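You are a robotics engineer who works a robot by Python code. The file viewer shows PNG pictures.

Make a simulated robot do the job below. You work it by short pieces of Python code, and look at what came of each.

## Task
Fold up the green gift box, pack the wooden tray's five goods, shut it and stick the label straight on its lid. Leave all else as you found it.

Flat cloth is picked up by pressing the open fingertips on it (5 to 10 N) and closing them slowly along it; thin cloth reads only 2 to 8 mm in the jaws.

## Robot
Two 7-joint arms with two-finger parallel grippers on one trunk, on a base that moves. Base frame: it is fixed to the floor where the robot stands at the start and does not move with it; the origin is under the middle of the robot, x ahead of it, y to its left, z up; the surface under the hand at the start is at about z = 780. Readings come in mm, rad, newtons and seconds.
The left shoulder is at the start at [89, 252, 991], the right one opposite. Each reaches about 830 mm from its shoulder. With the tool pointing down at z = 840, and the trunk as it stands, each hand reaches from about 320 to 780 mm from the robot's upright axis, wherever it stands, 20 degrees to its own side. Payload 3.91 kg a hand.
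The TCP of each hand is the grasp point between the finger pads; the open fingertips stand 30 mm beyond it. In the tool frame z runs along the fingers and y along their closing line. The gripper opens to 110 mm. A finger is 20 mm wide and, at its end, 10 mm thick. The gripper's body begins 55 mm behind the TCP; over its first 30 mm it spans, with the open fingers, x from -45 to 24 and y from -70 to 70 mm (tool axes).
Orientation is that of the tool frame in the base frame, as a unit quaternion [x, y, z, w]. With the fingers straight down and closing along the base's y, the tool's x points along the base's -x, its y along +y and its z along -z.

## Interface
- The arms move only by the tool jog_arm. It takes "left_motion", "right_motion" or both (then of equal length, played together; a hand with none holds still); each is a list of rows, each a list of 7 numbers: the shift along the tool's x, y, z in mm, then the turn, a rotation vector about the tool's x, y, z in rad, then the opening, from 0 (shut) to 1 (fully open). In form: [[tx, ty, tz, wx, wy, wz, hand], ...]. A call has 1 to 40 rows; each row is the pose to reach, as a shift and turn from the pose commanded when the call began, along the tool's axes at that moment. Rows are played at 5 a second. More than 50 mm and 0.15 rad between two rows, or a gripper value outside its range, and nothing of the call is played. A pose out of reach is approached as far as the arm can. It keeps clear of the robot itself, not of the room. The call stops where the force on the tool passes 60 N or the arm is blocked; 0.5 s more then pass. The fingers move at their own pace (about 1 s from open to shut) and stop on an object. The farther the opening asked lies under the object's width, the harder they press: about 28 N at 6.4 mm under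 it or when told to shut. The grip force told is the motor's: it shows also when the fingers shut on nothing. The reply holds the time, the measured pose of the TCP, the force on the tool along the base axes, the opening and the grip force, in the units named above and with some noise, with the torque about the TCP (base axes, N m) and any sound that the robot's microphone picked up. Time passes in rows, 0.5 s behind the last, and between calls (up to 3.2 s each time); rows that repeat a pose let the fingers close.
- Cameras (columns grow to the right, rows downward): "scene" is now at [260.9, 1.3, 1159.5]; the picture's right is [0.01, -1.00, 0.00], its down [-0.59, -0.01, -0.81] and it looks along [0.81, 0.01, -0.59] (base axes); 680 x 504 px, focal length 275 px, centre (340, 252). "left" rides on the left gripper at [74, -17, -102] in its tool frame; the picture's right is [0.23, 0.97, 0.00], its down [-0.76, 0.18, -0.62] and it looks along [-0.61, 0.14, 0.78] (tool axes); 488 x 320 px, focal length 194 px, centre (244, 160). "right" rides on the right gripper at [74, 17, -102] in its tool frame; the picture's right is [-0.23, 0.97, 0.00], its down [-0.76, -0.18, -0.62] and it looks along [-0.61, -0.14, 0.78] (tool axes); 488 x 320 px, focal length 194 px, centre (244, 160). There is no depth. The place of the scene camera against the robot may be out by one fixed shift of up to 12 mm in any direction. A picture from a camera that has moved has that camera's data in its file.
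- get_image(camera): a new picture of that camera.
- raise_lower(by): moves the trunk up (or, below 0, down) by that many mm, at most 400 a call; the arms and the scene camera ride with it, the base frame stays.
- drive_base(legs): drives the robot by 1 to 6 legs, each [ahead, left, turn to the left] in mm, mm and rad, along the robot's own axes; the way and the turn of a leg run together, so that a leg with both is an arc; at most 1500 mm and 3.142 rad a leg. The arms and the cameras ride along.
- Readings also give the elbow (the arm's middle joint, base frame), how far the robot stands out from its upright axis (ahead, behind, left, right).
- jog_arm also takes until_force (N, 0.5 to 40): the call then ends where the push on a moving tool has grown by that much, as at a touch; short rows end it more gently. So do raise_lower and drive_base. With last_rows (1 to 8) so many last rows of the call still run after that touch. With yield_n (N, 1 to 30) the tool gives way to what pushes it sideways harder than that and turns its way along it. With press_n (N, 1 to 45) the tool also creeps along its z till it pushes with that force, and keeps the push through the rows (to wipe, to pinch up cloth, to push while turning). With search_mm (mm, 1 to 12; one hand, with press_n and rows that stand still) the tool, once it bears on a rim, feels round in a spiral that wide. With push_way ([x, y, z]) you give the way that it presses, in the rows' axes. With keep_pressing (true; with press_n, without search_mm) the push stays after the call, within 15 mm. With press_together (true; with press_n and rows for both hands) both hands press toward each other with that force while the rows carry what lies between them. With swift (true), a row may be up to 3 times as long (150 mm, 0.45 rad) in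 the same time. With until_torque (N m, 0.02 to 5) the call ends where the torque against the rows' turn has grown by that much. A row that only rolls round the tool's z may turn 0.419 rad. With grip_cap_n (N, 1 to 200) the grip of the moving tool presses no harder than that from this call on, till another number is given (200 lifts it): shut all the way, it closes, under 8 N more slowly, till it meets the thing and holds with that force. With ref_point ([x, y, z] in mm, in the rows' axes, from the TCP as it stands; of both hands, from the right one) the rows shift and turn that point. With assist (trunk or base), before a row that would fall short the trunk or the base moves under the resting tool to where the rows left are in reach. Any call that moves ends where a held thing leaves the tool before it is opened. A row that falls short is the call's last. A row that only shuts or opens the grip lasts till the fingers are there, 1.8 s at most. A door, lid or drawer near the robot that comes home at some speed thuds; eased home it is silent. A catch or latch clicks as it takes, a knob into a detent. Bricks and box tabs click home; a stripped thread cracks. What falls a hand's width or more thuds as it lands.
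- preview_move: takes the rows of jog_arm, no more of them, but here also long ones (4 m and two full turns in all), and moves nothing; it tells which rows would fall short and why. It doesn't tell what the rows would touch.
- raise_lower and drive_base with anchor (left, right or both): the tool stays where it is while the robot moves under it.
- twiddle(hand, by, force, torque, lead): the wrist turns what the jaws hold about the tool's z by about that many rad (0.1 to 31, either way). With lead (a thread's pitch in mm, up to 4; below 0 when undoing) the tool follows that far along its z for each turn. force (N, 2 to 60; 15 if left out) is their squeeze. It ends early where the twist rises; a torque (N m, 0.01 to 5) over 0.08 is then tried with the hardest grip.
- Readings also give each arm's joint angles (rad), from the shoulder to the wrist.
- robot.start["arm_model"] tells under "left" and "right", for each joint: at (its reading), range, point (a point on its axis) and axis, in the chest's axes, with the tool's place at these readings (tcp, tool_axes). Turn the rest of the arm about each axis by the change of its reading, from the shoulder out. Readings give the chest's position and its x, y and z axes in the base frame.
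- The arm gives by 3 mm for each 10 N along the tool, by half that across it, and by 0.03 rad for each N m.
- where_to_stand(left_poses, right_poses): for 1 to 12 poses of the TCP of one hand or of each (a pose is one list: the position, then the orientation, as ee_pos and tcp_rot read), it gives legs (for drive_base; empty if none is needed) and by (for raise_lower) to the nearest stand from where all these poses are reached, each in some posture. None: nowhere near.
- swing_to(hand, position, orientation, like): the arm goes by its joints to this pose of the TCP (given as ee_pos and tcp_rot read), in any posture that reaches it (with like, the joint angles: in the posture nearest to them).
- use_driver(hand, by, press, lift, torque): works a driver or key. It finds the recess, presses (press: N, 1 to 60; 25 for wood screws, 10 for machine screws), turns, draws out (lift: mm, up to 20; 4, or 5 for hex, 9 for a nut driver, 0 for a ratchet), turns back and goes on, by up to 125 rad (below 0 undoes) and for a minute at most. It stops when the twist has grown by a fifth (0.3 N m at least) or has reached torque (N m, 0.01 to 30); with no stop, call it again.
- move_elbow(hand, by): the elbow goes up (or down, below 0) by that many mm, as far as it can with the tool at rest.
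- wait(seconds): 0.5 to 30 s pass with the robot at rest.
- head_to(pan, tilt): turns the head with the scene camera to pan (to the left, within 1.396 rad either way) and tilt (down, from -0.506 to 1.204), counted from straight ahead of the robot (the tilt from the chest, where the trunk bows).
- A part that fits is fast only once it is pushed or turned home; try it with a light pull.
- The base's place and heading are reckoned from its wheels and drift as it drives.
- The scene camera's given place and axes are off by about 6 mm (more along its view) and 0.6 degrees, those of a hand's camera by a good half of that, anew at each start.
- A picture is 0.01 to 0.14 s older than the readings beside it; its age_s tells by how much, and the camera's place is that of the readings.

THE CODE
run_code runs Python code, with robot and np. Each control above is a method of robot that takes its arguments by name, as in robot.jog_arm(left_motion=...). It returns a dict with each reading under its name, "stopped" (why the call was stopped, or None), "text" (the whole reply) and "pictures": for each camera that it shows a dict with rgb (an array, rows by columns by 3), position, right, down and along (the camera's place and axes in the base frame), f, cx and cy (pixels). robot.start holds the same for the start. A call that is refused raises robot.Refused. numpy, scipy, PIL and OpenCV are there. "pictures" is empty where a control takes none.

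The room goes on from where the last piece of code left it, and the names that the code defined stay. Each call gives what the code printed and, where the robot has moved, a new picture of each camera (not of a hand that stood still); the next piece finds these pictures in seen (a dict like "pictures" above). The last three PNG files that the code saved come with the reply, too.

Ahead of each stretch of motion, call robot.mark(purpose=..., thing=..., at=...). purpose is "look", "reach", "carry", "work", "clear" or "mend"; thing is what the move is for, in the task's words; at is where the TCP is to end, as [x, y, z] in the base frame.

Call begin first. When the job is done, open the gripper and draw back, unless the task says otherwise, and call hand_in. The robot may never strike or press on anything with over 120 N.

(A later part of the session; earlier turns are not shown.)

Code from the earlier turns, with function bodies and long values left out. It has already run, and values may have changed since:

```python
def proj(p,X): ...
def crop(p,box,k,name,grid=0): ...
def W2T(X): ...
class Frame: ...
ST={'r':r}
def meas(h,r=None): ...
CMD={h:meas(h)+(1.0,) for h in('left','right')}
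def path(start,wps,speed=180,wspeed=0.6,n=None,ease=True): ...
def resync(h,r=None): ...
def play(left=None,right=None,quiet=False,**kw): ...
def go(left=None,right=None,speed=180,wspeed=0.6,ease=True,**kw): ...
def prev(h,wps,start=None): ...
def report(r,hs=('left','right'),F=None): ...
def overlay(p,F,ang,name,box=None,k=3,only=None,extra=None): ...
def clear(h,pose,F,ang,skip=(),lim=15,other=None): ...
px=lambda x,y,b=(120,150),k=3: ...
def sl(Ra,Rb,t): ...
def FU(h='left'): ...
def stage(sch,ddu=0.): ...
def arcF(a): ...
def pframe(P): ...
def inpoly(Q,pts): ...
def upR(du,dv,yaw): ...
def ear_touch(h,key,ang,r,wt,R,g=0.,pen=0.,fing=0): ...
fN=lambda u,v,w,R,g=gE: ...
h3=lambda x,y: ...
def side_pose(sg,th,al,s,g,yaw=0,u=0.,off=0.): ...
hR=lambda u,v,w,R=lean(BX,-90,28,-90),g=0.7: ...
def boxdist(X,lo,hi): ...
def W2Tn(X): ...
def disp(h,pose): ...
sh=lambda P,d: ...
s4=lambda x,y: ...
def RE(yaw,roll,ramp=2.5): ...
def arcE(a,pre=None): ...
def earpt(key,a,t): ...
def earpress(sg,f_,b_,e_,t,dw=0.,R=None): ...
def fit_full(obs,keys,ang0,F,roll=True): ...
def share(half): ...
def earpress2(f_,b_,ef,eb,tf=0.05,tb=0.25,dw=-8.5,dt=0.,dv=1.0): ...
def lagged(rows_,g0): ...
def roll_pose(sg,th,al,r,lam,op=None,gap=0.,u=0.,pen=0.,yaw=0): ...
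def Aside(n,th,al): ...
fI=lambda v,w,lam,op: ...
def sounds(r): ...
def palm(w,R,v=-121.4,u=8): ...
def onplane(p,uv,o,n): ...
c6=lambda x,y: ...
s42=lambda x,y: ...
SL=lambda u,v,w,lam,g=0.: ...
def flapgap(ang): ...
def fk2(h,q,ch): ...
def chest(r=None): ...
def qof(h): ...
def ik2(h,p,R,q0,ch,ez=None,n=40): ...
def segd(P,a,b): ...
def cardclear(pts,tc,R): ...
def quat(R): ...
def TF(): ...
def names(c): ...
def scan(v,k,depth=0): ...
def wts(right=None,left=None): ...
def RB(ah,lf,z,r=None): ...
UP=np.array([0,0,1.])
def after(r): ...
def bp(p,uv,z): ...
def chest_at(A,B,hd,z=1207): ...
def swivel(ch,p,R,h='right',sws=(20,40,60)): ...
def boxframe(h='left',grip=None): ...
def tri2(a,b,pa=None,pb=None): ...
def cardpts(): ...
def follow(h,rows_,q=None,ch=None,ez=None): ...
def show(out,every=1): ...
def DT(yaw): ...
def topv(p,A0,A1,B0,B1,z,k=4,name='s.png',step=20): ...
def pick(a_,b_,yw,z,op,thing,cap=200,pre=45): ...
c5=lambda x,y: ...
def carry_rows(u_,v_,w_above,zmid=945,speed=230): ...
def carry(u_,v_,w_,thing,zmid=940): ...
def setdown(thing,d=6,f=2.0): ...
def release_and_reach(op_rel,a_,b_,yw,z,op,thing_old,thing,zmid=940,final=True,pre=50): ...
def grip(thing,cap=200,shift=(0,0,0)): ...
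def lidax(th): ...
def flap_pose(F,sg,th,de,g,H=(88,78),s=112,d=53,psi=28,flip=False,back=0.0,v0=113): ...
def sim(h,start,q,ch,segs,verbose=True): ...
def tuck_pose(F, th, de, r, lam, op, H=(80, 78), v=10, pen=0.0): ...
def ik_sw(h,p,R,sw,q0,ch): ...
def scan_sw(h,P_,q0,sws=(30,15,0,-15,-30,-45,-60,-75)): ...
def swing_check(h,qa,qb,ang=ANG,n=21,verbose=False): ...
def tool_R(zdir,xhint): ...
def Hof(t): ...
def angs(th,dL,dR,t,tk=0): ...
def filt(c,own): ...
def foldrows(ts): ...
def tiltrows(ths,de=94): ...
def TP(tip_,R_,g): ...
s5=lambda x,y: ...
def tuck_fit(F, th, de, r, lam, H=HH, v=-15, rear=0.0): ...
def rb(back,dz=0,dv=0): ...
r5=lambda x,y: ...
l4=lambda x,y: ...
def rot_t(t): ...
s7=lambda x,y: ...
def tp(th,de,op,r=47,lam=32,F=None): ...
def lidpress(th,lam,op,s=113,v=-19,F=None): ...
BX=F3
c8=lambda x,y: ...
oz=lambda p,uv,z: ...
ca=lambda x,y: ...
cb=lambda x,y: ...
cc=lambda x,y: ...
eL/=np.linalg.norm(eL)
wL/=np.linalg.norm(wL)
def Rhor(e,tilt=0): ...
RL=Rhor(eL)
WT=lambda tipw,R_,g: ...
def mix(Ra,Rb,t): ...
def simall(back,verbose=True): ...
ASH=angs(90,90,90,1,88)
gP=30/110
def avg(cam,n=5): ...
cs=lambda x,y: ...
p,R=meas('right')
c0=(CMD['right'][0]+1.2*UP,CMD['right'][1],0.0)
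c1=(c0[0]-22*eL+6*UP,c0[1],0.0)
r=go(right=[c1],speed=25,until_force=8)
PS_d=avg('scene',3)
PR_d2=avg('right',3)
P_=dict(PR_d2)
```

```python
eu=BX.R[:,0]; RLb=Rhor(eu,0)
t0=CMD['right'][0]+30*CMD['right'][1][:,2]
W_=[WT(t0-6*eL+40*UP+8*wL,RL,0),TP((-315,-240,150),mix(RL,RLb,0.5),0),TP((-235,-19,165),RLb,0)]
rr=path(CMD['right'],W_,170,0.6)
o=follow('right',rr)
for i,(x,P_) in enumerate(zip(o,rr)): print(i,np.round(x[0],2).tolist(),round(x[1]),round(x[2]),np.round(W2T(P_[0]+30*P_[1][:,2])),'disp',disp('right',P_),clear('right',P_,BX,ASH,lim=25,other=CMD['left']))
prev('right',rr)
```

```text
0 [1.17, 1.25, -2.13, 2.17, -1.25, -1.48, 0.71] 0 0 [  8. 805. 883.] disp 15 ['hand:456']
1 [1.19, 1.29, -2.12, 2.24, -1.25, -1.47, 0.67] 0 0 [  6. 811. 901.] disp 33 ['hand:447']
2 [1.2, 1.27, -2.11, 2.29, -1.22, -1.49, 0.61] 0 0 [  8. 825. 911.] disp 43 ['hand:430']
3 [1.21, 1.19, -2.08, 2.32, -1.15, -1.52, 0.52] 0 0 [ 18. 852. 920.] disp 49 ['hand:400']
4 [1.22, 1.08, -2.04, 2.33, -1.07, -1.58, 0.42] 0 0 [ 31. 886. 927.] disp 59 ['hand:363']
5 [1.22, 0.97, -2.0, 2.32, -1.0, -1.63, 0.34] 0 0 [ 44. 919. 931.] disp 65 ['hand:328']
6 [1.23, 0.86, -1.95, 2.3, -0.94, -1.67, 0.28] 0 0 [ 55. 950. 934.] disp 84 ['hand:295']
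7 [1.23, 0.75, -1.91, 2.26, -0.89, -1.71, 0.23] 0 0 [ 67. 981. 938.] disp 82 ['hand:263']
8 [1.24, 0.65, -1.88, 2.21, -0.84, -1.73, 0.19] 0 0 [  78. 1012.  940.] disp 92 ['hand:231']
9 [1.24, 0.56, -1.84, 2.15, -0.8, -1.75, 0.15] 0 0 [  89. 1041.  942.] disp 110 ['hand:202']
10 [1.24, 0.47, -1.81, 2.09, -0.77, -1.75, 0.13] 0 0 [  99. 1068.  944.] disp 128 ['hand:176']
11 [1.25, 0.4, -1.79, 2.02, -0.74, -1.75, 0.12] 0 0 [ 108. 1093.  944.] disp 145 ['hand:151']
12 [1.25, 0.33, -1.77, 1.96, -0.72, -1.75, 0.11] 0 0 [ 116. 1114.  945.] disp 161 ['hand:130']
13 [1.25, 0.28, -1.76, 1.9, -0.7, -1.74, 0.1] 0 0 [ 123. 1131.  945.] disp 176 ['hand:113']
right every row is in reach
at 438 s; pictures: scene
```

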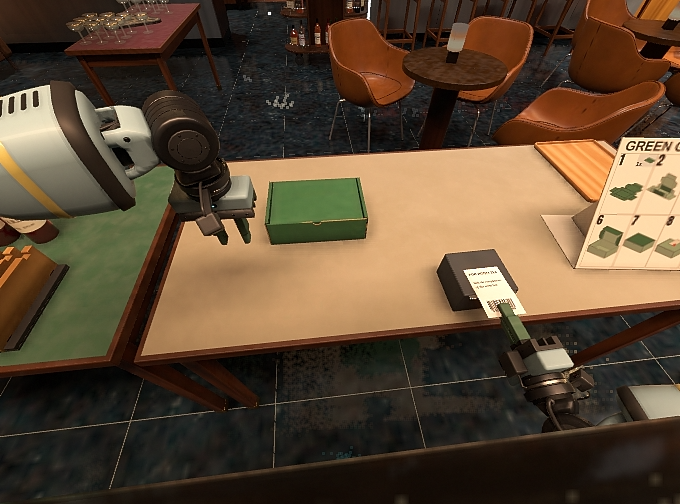

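```python
robot.mark(purpose="carry",thing="label",at=rr[-1][0].tolist())
r=play(right=rr); print(sounds(r))
PS_e=avg('scene',4); PR_e2=avg('right',4); PL_e=avg('left',4)
P_=dict(PR_e2); P_['rgb']=(255*(PR_e2['rgb']/255.)**0.7).astype(np.uint8)
crop(P_,(190,0,400,190),5,'r.png',grid=10)
crop(PS_e,(250,160,410,330),6,'s.png',grid=10)
```

```text
!! off right 2.6 0.005
 right: tcp[-263.4  -20.   163.2] tip[-233.4  -20.   163.3] F[ 0.3 -0.6 -0.2] T[-0.01, -0.03, -0.02] w0.4 g27.6 q[1.24, 0.28, -1.75, 1.9, -0.71, -1.73, 0.1] elbT[-74.4 829.  996.5]
[]
at 441 s; pictures: scene, right, r.png, s.png
```

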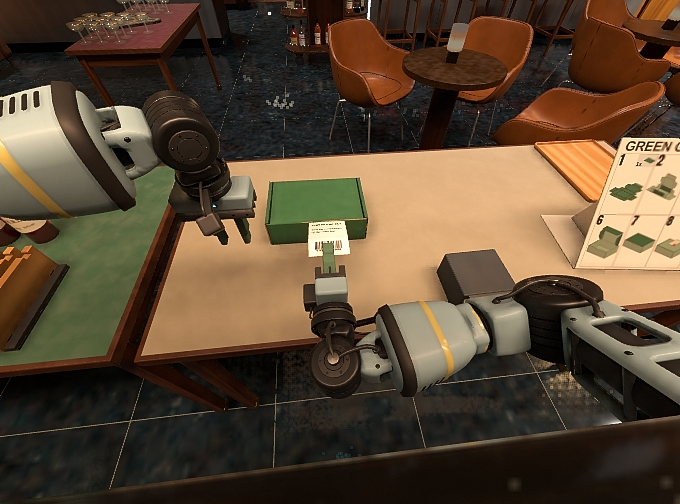

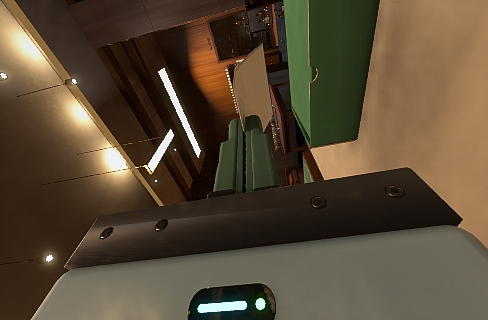

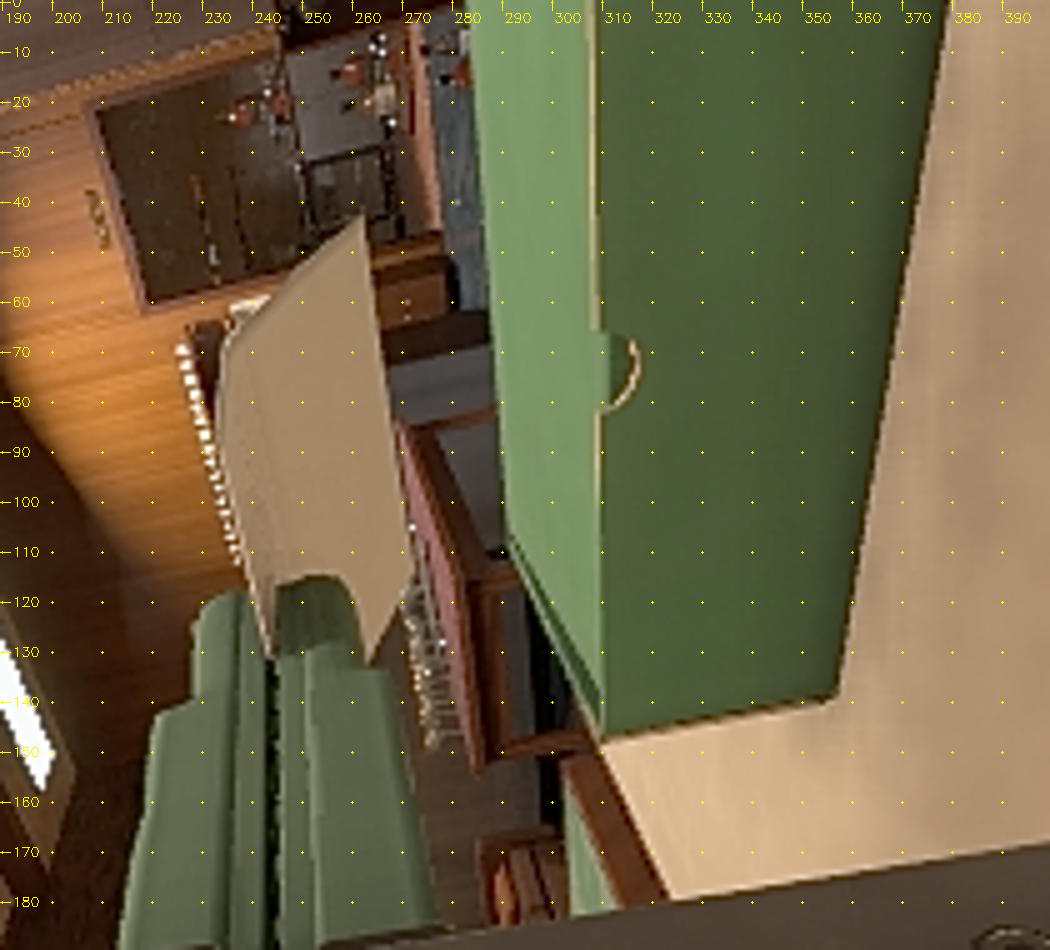

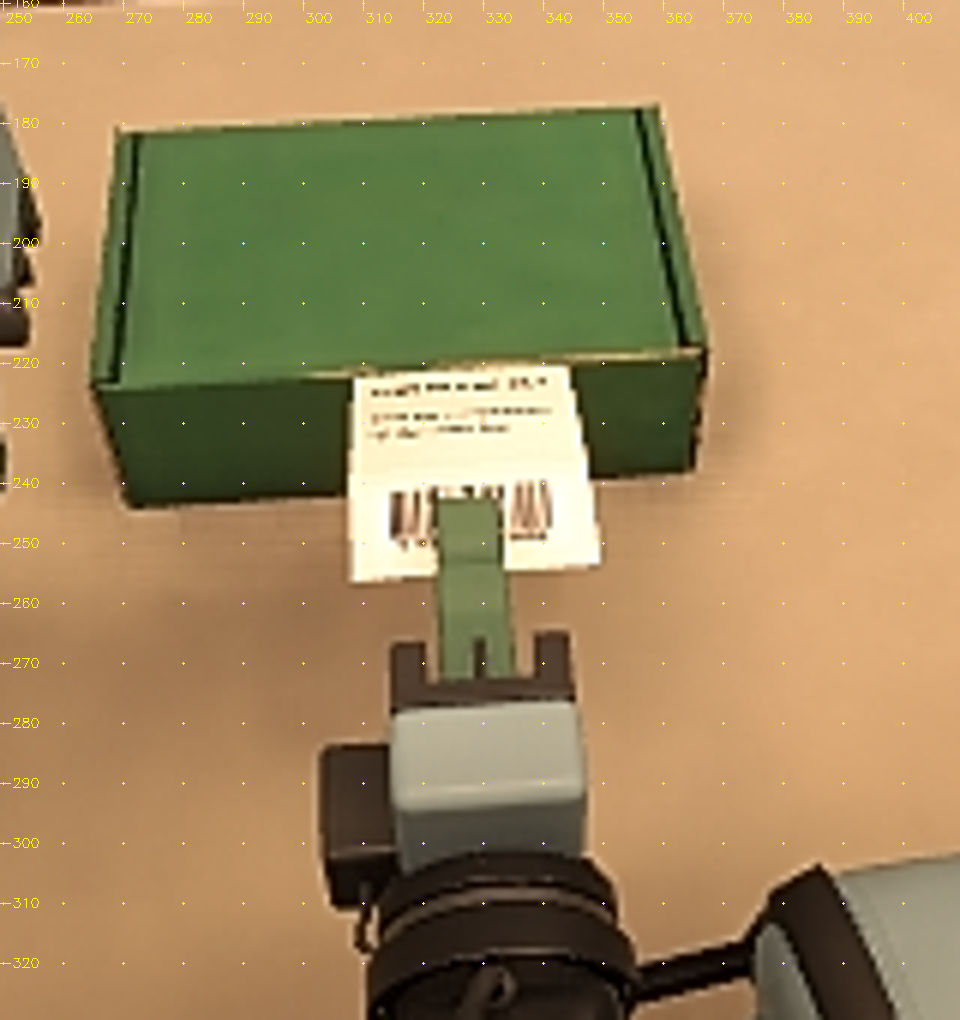

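```python
def tri3(a,b,pa,pb):
    o1,o2=np.array(pa['position']),np.array(pb['position'])
    def rr_(p,uv):
        d=np.array(p['along'])+np.array(p['right'])*(uv[0]-p['cx'])/p['f']+np.array(p['down'])*(uv[1]-p['cy'])/p['f']; return d/np.linalg.norm(d)
    d1,d2=rr_(pa,a),rr_(pb,b); t=np.linalg.lstsq(np.c_[d1,-d2],o2-o1,rcond=None)[0]
    X1,X2=o1+t[0]*d1,o2+t[1]*d2; return (X1+X2)/2,np.linalg.norm(X1-X2)
c6=lambda x,y: np.array([250+x/6-0.5,160+y/6-0.5]); cr5=lambda x,y: np.array([190+x/5-0.5,y/5-0.5])
p,R=meas('right'); tp_=p+30*R[:,2]
for nm,a,b in (('far-right',c6(570,365),cr5(363,212)),('far-left',c6(356,377),cr5(413,580))):
    X,e=tri3(a,b,PS_e,PR_e2); print(nm,BX.inv(X),BX.R.T@(X-tp_),round(e,1))
for nm,a in (('near-left',c6(350,582)),('near-right',c6(601,564))): print(nm,BX.R.T@(oz(PS_e,a,tp_[2])-tp_))
```

```text
far-right [-147.5  -59.8  139.7] [ 85.9 -39.7 -23.6] 0.2
far-left [-148.1   16.2  140.3] [ 85.3  36.2 -23. ] 0.4
near-left [-23.1  37.7   0. ]
near-right [-22.2 -38.7   0. ]
at 441 s; pictures: none, as the robot has not moved
```

```python
robot.mark(purpose="carry",thing="label",at=BX.p(-64,-20,163).tolist())
r=robot.drive_base(legs=[[195,0,0]]); after(r); report(r); print(r['robot x, y, heading'])
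PS_f=avg('scene',5); PR_f2=avg('right',4); PL_f=avg('left',4)
overlay(PS_f,BX,ASH,'s.png',box=(250,205,400,345),k=7,only=['lid','f','b','oL','oR'])
crop(PS_f,(250,205,400,345),7,'s2.png')
```

```text
stopped: None [] | robot [-174. 1143.] 0.8 chest [-150. 1145. 1210.] 19.3 [-458.0, 56.0] [555.0, 280.0, 479.0, 374.0]
left tcpT [ 340. 1302.  983.] F [0.3, 0.5, -0.5] T [-0.02, -0.02, 0.0] w 30.6 elb [ 158. 1561. 1191.] [ 1.9  0.6 -1.6  1.7  1.5 -1.5  1.1]
right tcpT [ 293. 1134.  944.] F [0.3, 0.2, 0.1] T [0.0, 0.01, 0.01] w 0.4 elb [129. 831. 996.] [ 1.2  0.3 -1.8  1.9 -0.7 -1.7  0.1]
 left: tcp[-18.9 153.2 203.4] tip[-16.3 153.2 173.5] F[ 0.2  0.5 -0.5] T[-0.02, -0.02, 0.0] w30.6 g0.0 q[1.88, 0.59, -1.61, 1.7, 1.46, -1.48, 1.1] elbT[ 158.3 1560.6 1191.3]
 right: tcp[-65.2 -15.  164.1] tip[-35.2 -14.9 164.2] F[0.3 0.3 0.1] T[-0.0, 0.01, 0.01] w0.4 g27.9 q[1.24, 0.28, -1.75, 1.9, -0.71, -1.73, 0.1] elbT[128.9 830.6 996.2]
[373.0, 635.2, -0.178]
at 443 s; pictures: scene, right, left, s.png, s2.png
```

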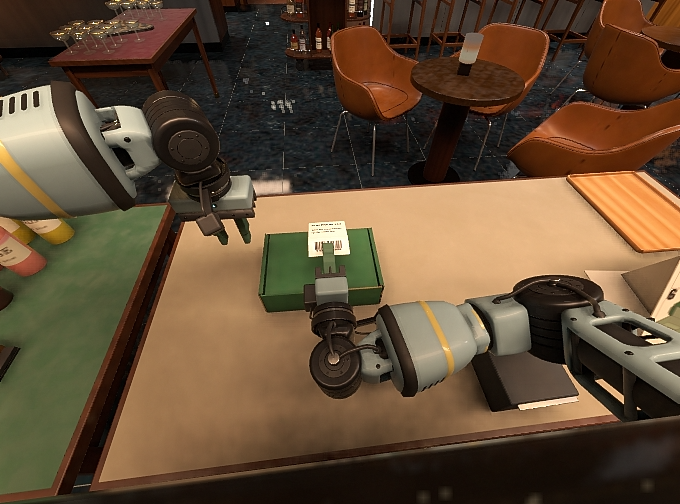

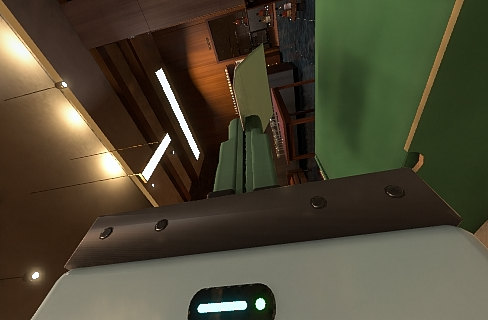

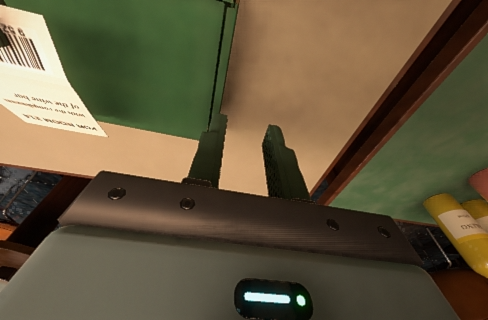

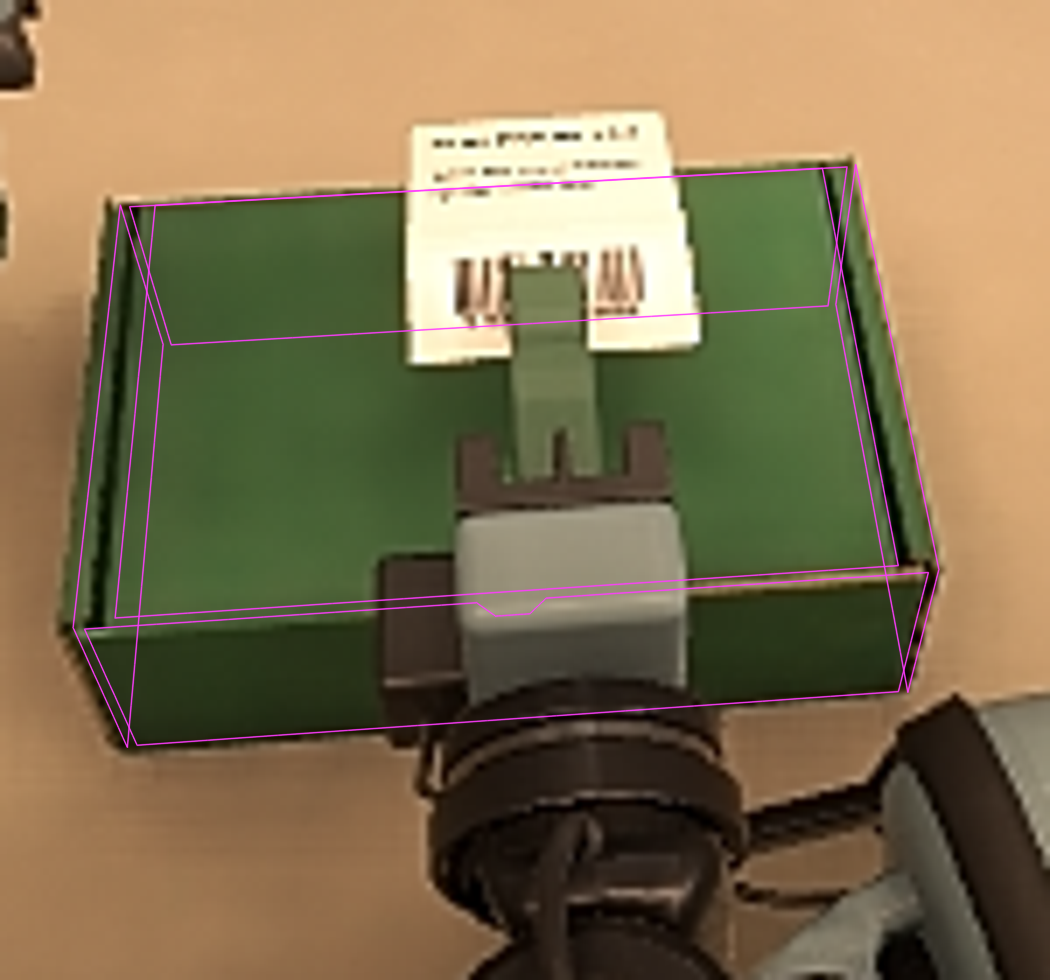

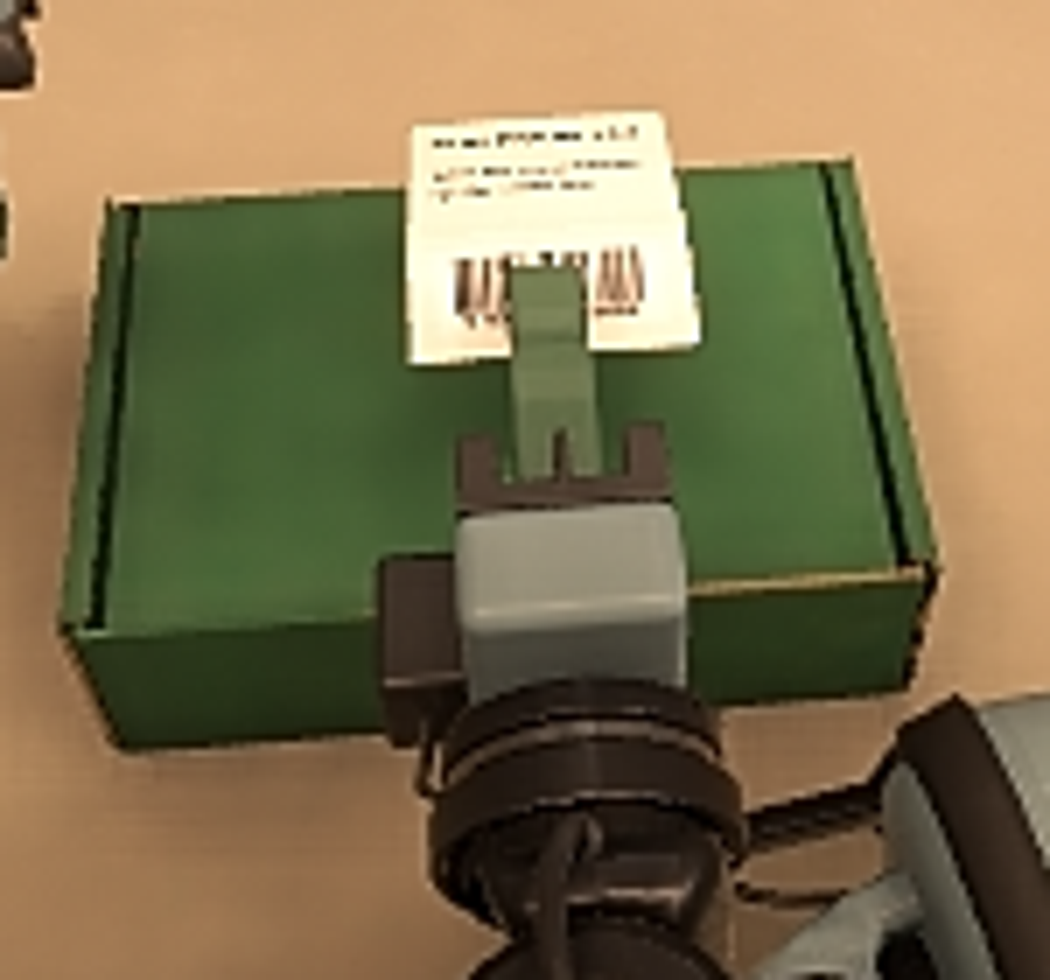

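```python
f7=lambda x,y: np.array([250+x/7-0.5,205+y/7-0.5])
C4=np.array([BX.inv(oz(PS_f,f7(*q),858.5)) for q in [(107,200),(853,157),(940,567),(60,627)]]); print(np.round(C4,1))
cen=C4.mean(0); d1=(C4[0]+C4[1]-C4[2]-C4[3]); d2=(C4[0]+C4[3]-C4[1]-C4[2])
y1=np.degrees(np.arctan2(d1[1],d1[0])); y2=np.degrees(np.arctan2(d2[1],d2[0]))-90; print(cen,y1,y2)
p,R=meas('right'); tp_=p+30*R[:,2]
LQ=np.array([BX.inv(oz(PS_f,f7(*q),z)) for q,z in [((413,125),tp_[2]-23.3),((663,110),tp_[2]-23.3),((703,344),tp_[2]),((408,365),tp_[2])]]); print(np.round(LQ,1))
d1=(LQ[0]+LQ[1]-LQ[2]-LQ[3]); d2=(LQ[0]+LQ[3]-LQ[1]-LQ[2]); print(np.degrees(np.arctan2(d1[1],d1[0])),np.degrees(np.arctan2(d2[1],d2[0]))-90)
print('tool heading',np.degrees(np.arctan2(*(BX.R.T@R[:,2])[[1,0]])), 'roll',np.degrees(np.arcsin(R[2,0])),'pitch',np.degrees(np.arcsin(R[2,2])))
```

```text
[[  82.9  129.    78.5]
 [  83.8 -124.3   78.5]
 [ -79.8 -125.1   78.5]
 [ -80.2  128.1   78.5]]
[ 1.7  1.9 78.5] 0.3059374022186632 0.1329320445089479
[[ 49.3  21.5 140.9]
 [ 50.  -54.6 140.9]
 [-58.5 -54.9 164.2]
 [-59.5  21.9 164.2]]
-0.01591299862588093 0.6450204361171359
tool heading 0.2412739907268459 roll 0.15427309750448306 pitch 0.1877734896079784
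at 443 s; pictures: none, as the robot has not moved
```

```python
BX=Frame(BX.p(1.5,1.9),BX.yaw+np.radians(0.2))
eu=BX.R[:,0]
RP=tool_R((np.sin(np.radians(4)),0,-np.cos(np.radians(4))),(-1,0,0))
Rlay=Rhor(eu,6)
Wr=[TP((-27,-18,120),Rlay,0),TP((-28,-18,108),Rlay,0),TP((-32,-18,95),Rlay,0)]
Wl=[TP((25,70,160),RP,gP),TP((45,-12,125),RP,gP),TP((46,-19,100),RP,gP)]
pL=path(CMD['left'],Wl,110,0.6); pR=path(CMD['right'],Wr,n=len(pL))
for a,b in zip(pL,pR): print(np.round(BX.inv(a[0]+30*a[1][:,2])),np.round(BX.inv(b[0]+30*b[1][:,2])),clear('left',a,BX,ASH,lim=12,other=b),clear('right',b,BX,ASH,lim=20), disp('right',b))
prev('left',pL+[TP((46,-19,76),RP,gP)]); prev('right',pR)
o=follow('right',pR); pts=o[-1][3]; print([np.round(W2T(x)) for x in pts[3:]])
```

```text
[-10. 140. 173.] [-35. -17. 160.] ['hand:108'] [] 172
[ -1. 126. 171.] [-33. -17. 154.] ['hand:104'] [] 171
[  9. 109. 169.] [-31. -17. 148.] ['hand:95'] [] 170
[ 18.  90. 165.] [-29. -18. 141.] ['hand:82'] [] 169
[ 25.  70. 160.] [-28. -18. 133.] ['hand:69'] [] 168
[ 31.  46. 154.] [-27. -18. 125.] ['hand:59'] [] 167
[ 37.  22. 146.] [-27. -18. 117.] ['hand:57'] [] 167
[ 42.   2. 137.] [-28. -18. 110.] ['hand:61'] ['f+/lid:20'] 166
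[ 45. -10. 127.] [-29. -18. 104.] ['hand:64'] ['f+/f:17', 'f+/lid:14', 'f+/tuck:17'] 165
[ 46. -16. 114.] [-30. -18.  99.] ['hand:65'] ['f+/f:12', 'f+/lid:9', 'f+/tuck:11'] 165
[ 46. -19. 100.] [-32. -18.  95.] ['hand:67'] ['f+/f:9', 'f+/lid:5', 'f-/lid:17', 'f+/tuck:7'] 165
left every row is in reach
right every row is in reach
[array([112., 836., 979.]), array([126., 929., 939.]), array([ 108., 1134.,  898.]), array([ 163., 1133.,  892.])]
at 443 s; pictures: scene
```

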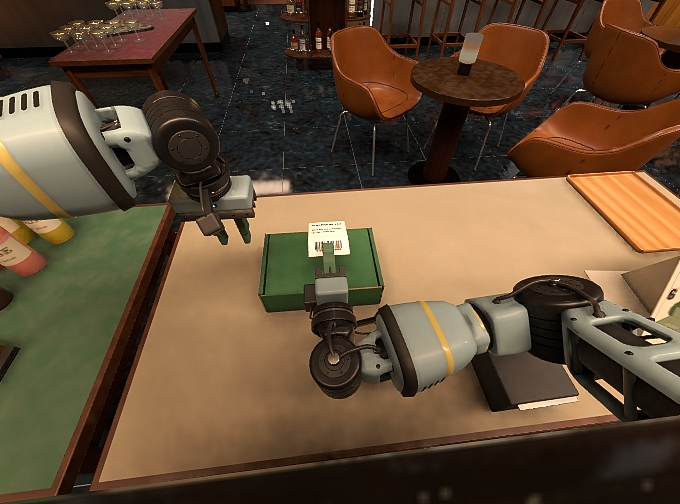

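```python
robot.mark(purpose="carry",thing="label",at=pR[-1][0].tolist())
r=play(left=pL,right=pR); print(sounds(r))
PS_g=avg('scene',4); PR_g2=avg('right',4); PL_g=avg('left',4)
LBL=[BX.p(u,v,78) for u,v in ((57,19),(57,-57),(-57,-57),(-57,19))]
overlay(PL_g,BX,ASH,'l.png',k=2.5,only=['lid'],extra=LBL)
overlay(PS_g,BX,ASH,'s.png',box=(250,205,400,345),k=7,only=['lid'],extra=LBL)
P_=dict(PR_g2); P_['rgb']=(255*(PR_g2['rgb']/255.)**0.7).astype(np.uint8)
crop(P_,(170,0,380,190),5,'r.png',grid=10)
```

```text
left: tcp[ 43.9 -17.7 131.1] tip[ 46.2 -17.6 101.2] F[-0.3 -0.2 -0.3] T[-0.01, 0.03, -0.01] w30.6 g0.0 q[1.74, -0.01, -1.62, 0.97, 1.4, -1.4, 0.99] elbT[ 195.1 1367.1 1147.8]
 right: tcp[-61.1 -18.1  97.7] tip[-31.3 -18.2  94.5] F[-0.3  0.1  0.9] T[-0.0, -0.04, -0.04] w0.4 g27.5 q[1.17, 0.27, -1.76, 1.77, -0.66, -1.64, 0.19] elbT[112.1 833.7 976.2]
[]
at 446 s; pictures: scene, right, left, l.png, s.png, r.png
```

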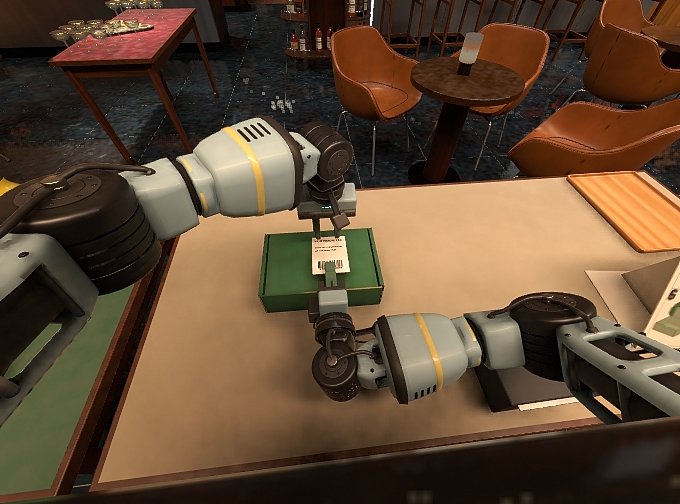

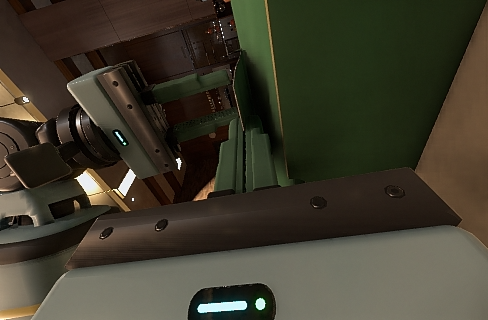

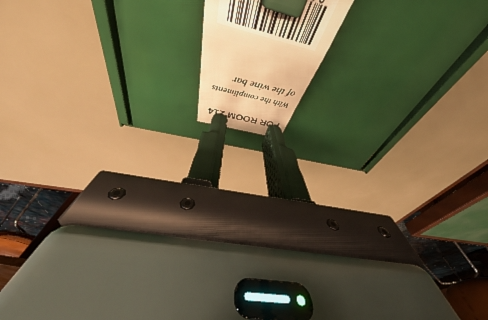

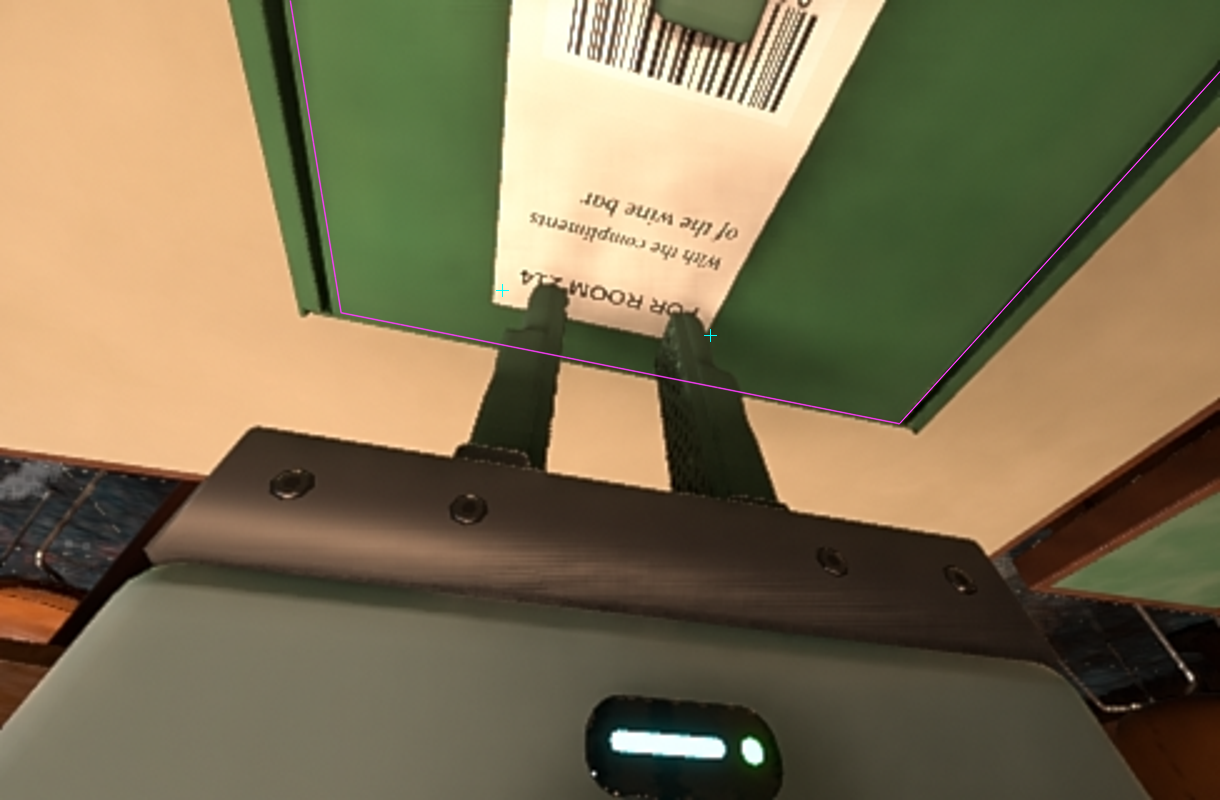

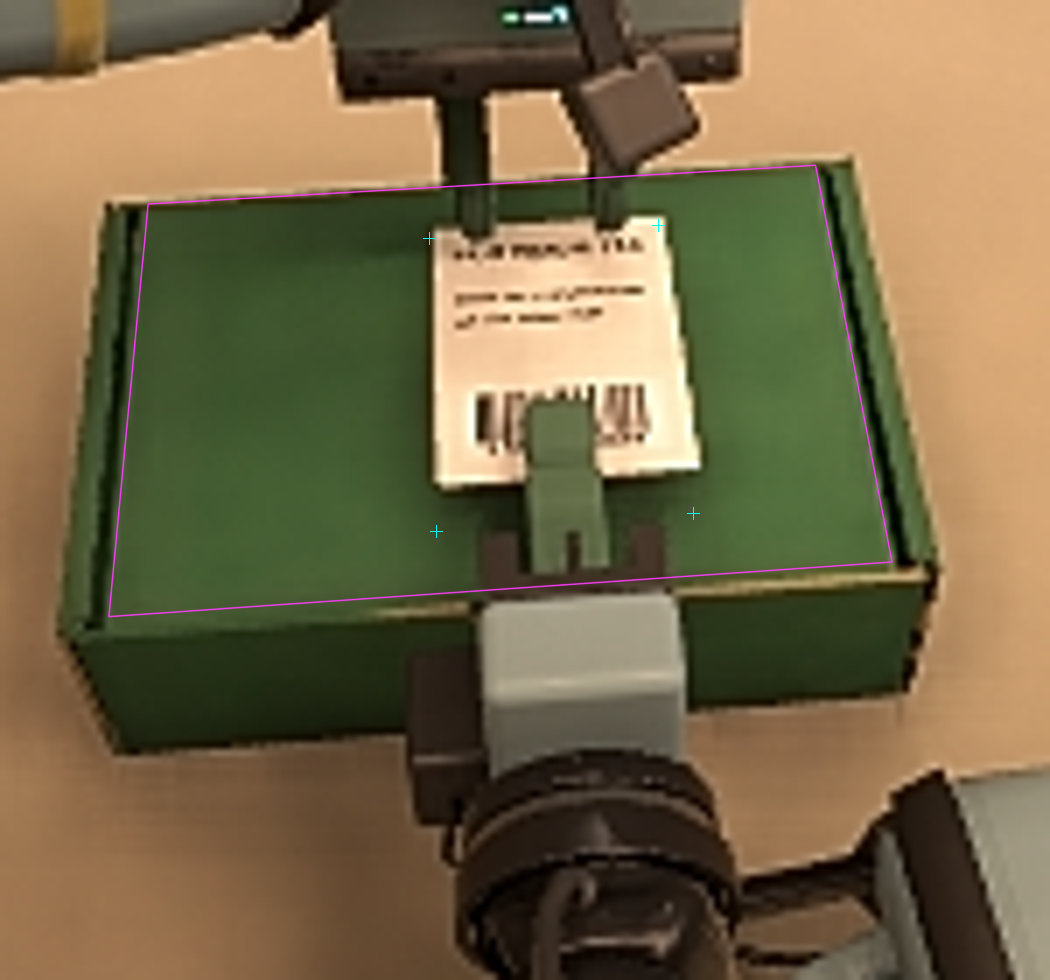

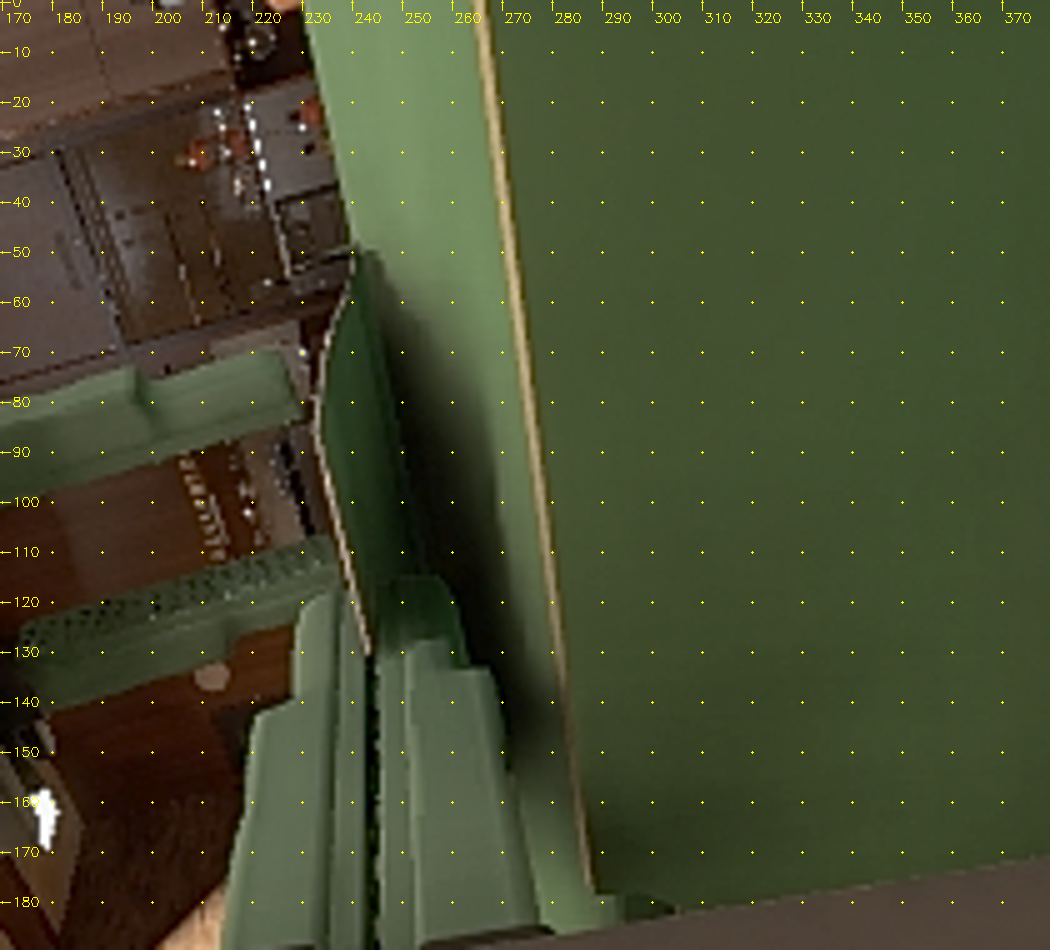

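```python
w1=TP((48,-20,83),RP,gP); w2=TP((48,-20,73),RP,gP)
robot.mark(purpose="work",thing="label (press its far end on the lid)",at=TP((48,-20,78),RP,gP)[0].tolist())
pp=path(CMD['left'],[w1,w2],22,ease=False)
r=play(left=pp,until_force=4); report(r,('right',))
CMD['left']=(CMD['left'][0],CMD['left'][1],gP)
Rm=CMD['left'][1]
r=robot.jog_arm(left_motion=[[0,0,0,0,0,0,gP]]*3,press_n=8,push_way=(Rm.T@[0,0,-1]).tolist(),keep_pressing=True); ST['r']=r; resync('left'); CMD['left']=(CMD['left'][0],CMD['left'][1],gP); report(r); print(sounds(r))
PS_g=avg('scene',3); PR_g2=avg('right',3); PL_g=avg('left',3)
overlay(PL_g,BX,ASH,'l.png',k=2.5,only=['lid'],extra=LBL)
P_=dict(PR_g2); P_['rgb']=(255*(PR_g2['rgb']/255.)**0.7).astype(np.uint8)
crop(P_,(170,0,380,190),5,'r.png',grid=10)
```

```text
left: tcp[ 46.7 -19.9 111.1] tip[ 48.9 -19.9  81.2] F[-0.3  0.3 -0.6] T[-0.03, 0.03, 0.01] w30.6 g0.0 q[1.72, -0.03, -1.65, 0.92, 1.4, -1.36, 0.96] elbT[ 191.3 1360.5 1136. ]
  >> ["stopped in row 7 (left hand): the force on the tool changed by as much as was asked; the commanded pose now lies on the row's line, as far along as the tool got"]
 right: tcp[-61.1 -17.9  97.6] tip[-31.2 -18.   94.4] F[ 0.2 -0.1  0.3] T[0.0, -0.01, -0.01] w0.4 g27.5 q[1.17, 0.27, -1.76, 1.76, -0.66, -1.64, 0.19] elbT[111.  834.4 977. ]
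  >> ["stopped in row 7 (left hand): the force on the tool changed by as much as was asked; the commanded pose now lies on the row's line, as far along as the tool got"]
 left: tcp[ 46.3 -18.8 111. ] tip[ 48.5 -18.8  81.1] F[-0.7  2.   9.7] T[-0.03, 0.13, 0.01] w30.5 g0.1 q[1.72, -0.04, -1.65, 0.91, 1.4, -1.35, 0.96] elbT[ 193.7 1361.7 1132.6]
 right: tcp[-61.2 -18.   97.3] tip[-31.3 -18.   94.1] F[ 1.1 -1.  -0.7] T[0.03, 0.02, 0.01] w0.4 g27.8 q[1.17, 0.27, -1.76, 1.76, -0.66, -1.63, 0.2] elbT[111.  834.4 977. ]
  >> ['left_mean force: [-0.5, 0.8, 6.69]', 'left_still pressing with: 8', 'right_mean force: [1.52, -0.56, -0.74]']
[]
at 448 s; pictures: scene, left, l.png, r.png
```

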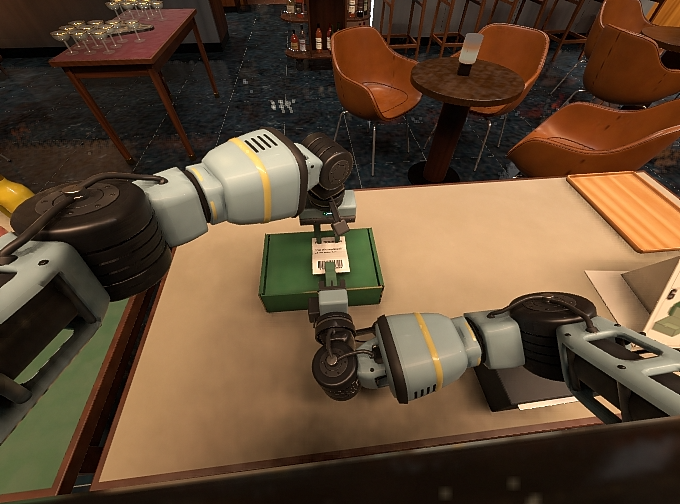

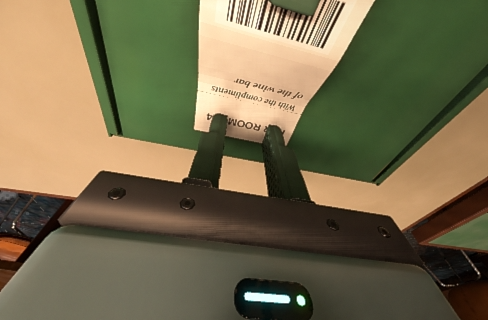

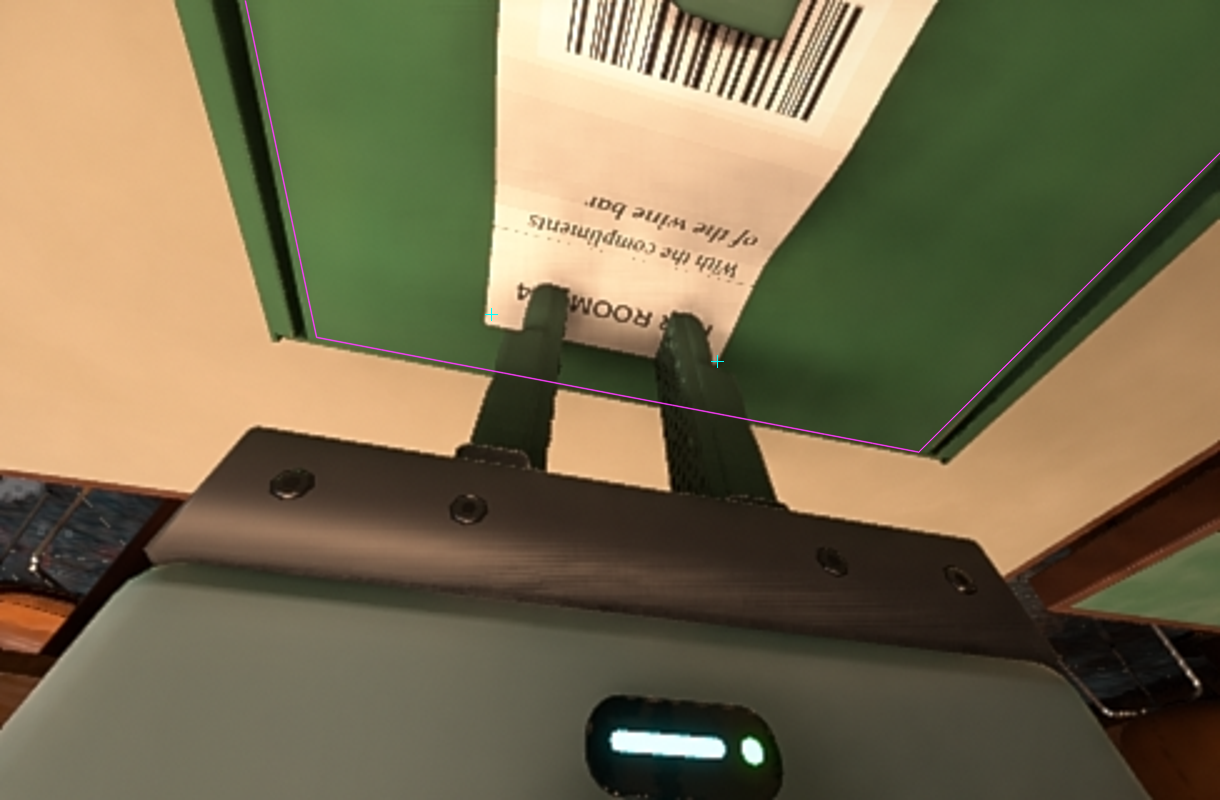

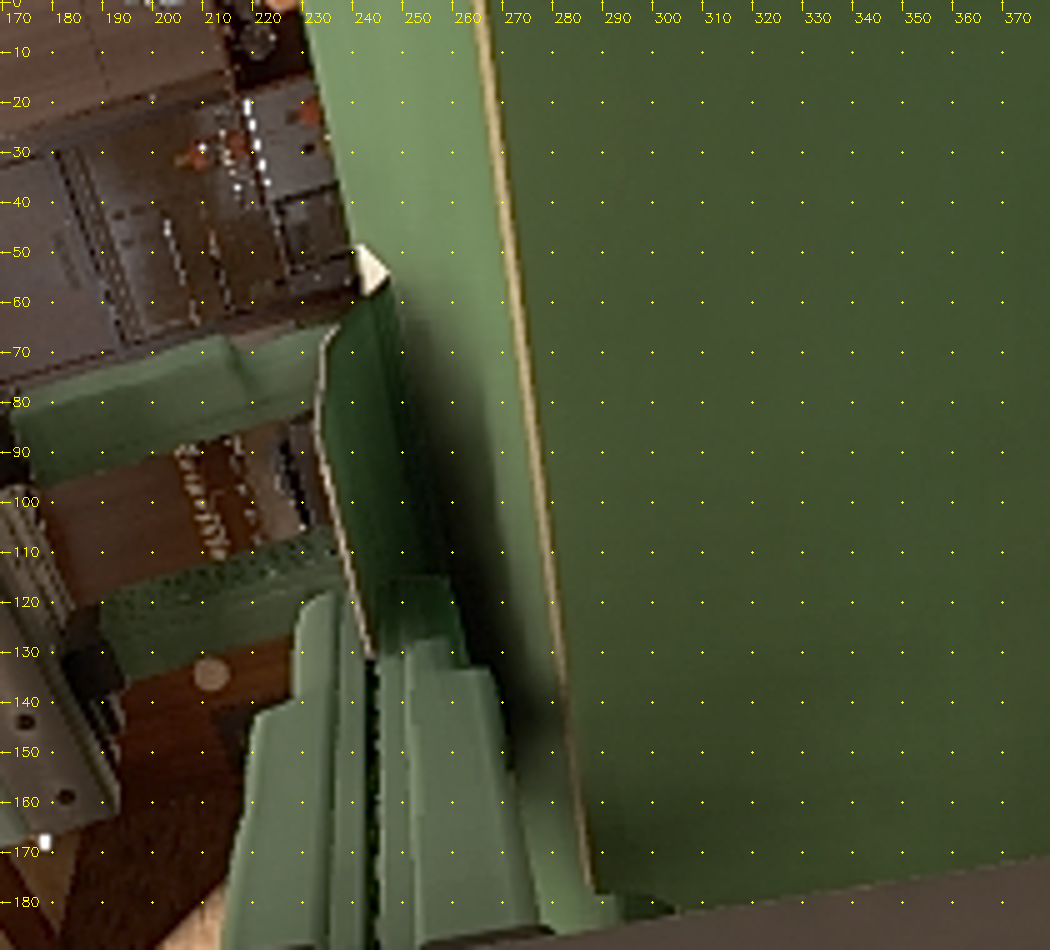

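```python
g6=7/110
t_=BX.inv(CMD['right'][0]+30*CMD['right'][1][:,2]); print(t_)
ra=TP((t_[0]-0.5,t_[1],t_[2]+3),Rlay,g6*0.6); rb=TP((t_[0]-2,t_[1],t_[2]+4),Rlay,g6)
Rrest=Rhor(eu,8)
Wr=[TP((-68,-18,102),Rlay,g6),TP((-100,-85,122),Rlay,0.15),TP((-75,-225,150),Rrest,0.3)]
pR=[ra,rb]+path(rb,Wr,150,0.6)
for b in pR: print(np.round(BX.inv(b[0]+30*b[1][:,2])),clear('right',b,BX,ASH,lim=12,other=CMD['left']), disp('right',b))
prev('right',pR); o=follow('right',pR); print([np.round(W2T(x)) for x in o[-1][3][3:]],o[-1][4])
for u in (20,-15,-43): print(clear('left',TP((u,-20,81),RP,gP),BX,ASH,lim=0,other=pR[-1]))
```

```text
[-32. -18.  95.]
[-32. -18.  98.] ['f+/f:9', 'f+/lid:6', 'f+/tuck:8', 'hand:55'] 165
[-34. -18.  99.] ['f+/f:8', 'f+/lid:5', 'f+/tuck:7', 'hand:56'] 165
[-54. -16. 100.] ['f+/f:7', 'f+/lid:7', 'f+/tuck:7', 'hand:73'] 166
[-73. -20. 103.] ['f+/lid:11', 'f+/tuck:12', 'hand:76'] 163
[-90. -39. 109.] ['hand:73'] 143
[-100.  -71.  118.] ['hand:69'] 112
[ -98. -100.  126.] ['hand:68'] 86
[ -93. -128.  132.] ['hand:79'] 63
[ -88. -156.  138.] ['hand:98'] 47
[ -83. -182.  143.] ['hand:120'] 44
[ -79. -206.  147.] ['hand:142'] 49
[ -75. -225.  150.] ['hand:159'] 42
right every row is in reach
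[array([  42.,  639., 1069.]), array([  63.,  726., 1019.]), array([ 66., 927., 961.]), array([120., 926., 953.])] [189, 186, 355, 322, 424]
['hand:143']
['hand:129']
['hand:124']
at 448 s; pictures: scene
```

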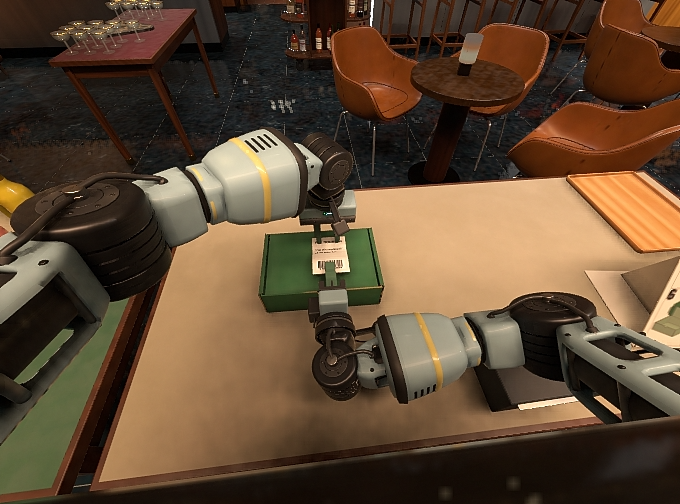

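```python
robot.mark(purpose="clear",thing="label",at=pR[-1][0].tolist())
r=play(right=pR); report(r,('left',)); print(sounds(r))
PS_g=avg('scene',3); PR_g2=avg('right',3); PL_g=avg('left',3)
overlay(PL_g,BX,ASH,'l.png',k=2.5,only=['lid'],extra=LBL)
overlay(PS_g,BX,ASH,'s.png',box=(250,205,400,345),k=7,only=['lid'],extra=LBL)
```

```text
right: tcp[-103.3 -225.3  155.8] tip[ -73.6 -225.5  151.6] F[ 0.1 -1.  -0.6] T[-0.02, 0.01, 0.01] w33.2 g0.0 q[1.17, 0.97, -1.74, 2.32, -0.73, -1.48, 0.22] elbT[  30.7  635.4 1052.1]
  >> ['left_still pressing with: 8']
 left: tcp[ 46.3 -18.8 111. ] tip[ 48.6 -18.8  81.1] F[-1.3  2.2  8.4] T[-0.02, 0.09, -0.02] w30.5 g0.0 q[1.72, -0.04, -1.65, 0.91, 1.4, -1.36, 0.96] elbT[ 193.7 1361.7 1132.6]
  >> ['left_still pressing with: 8']
[]
at 452 s; pictures: scene, right, l.png, s.png
```

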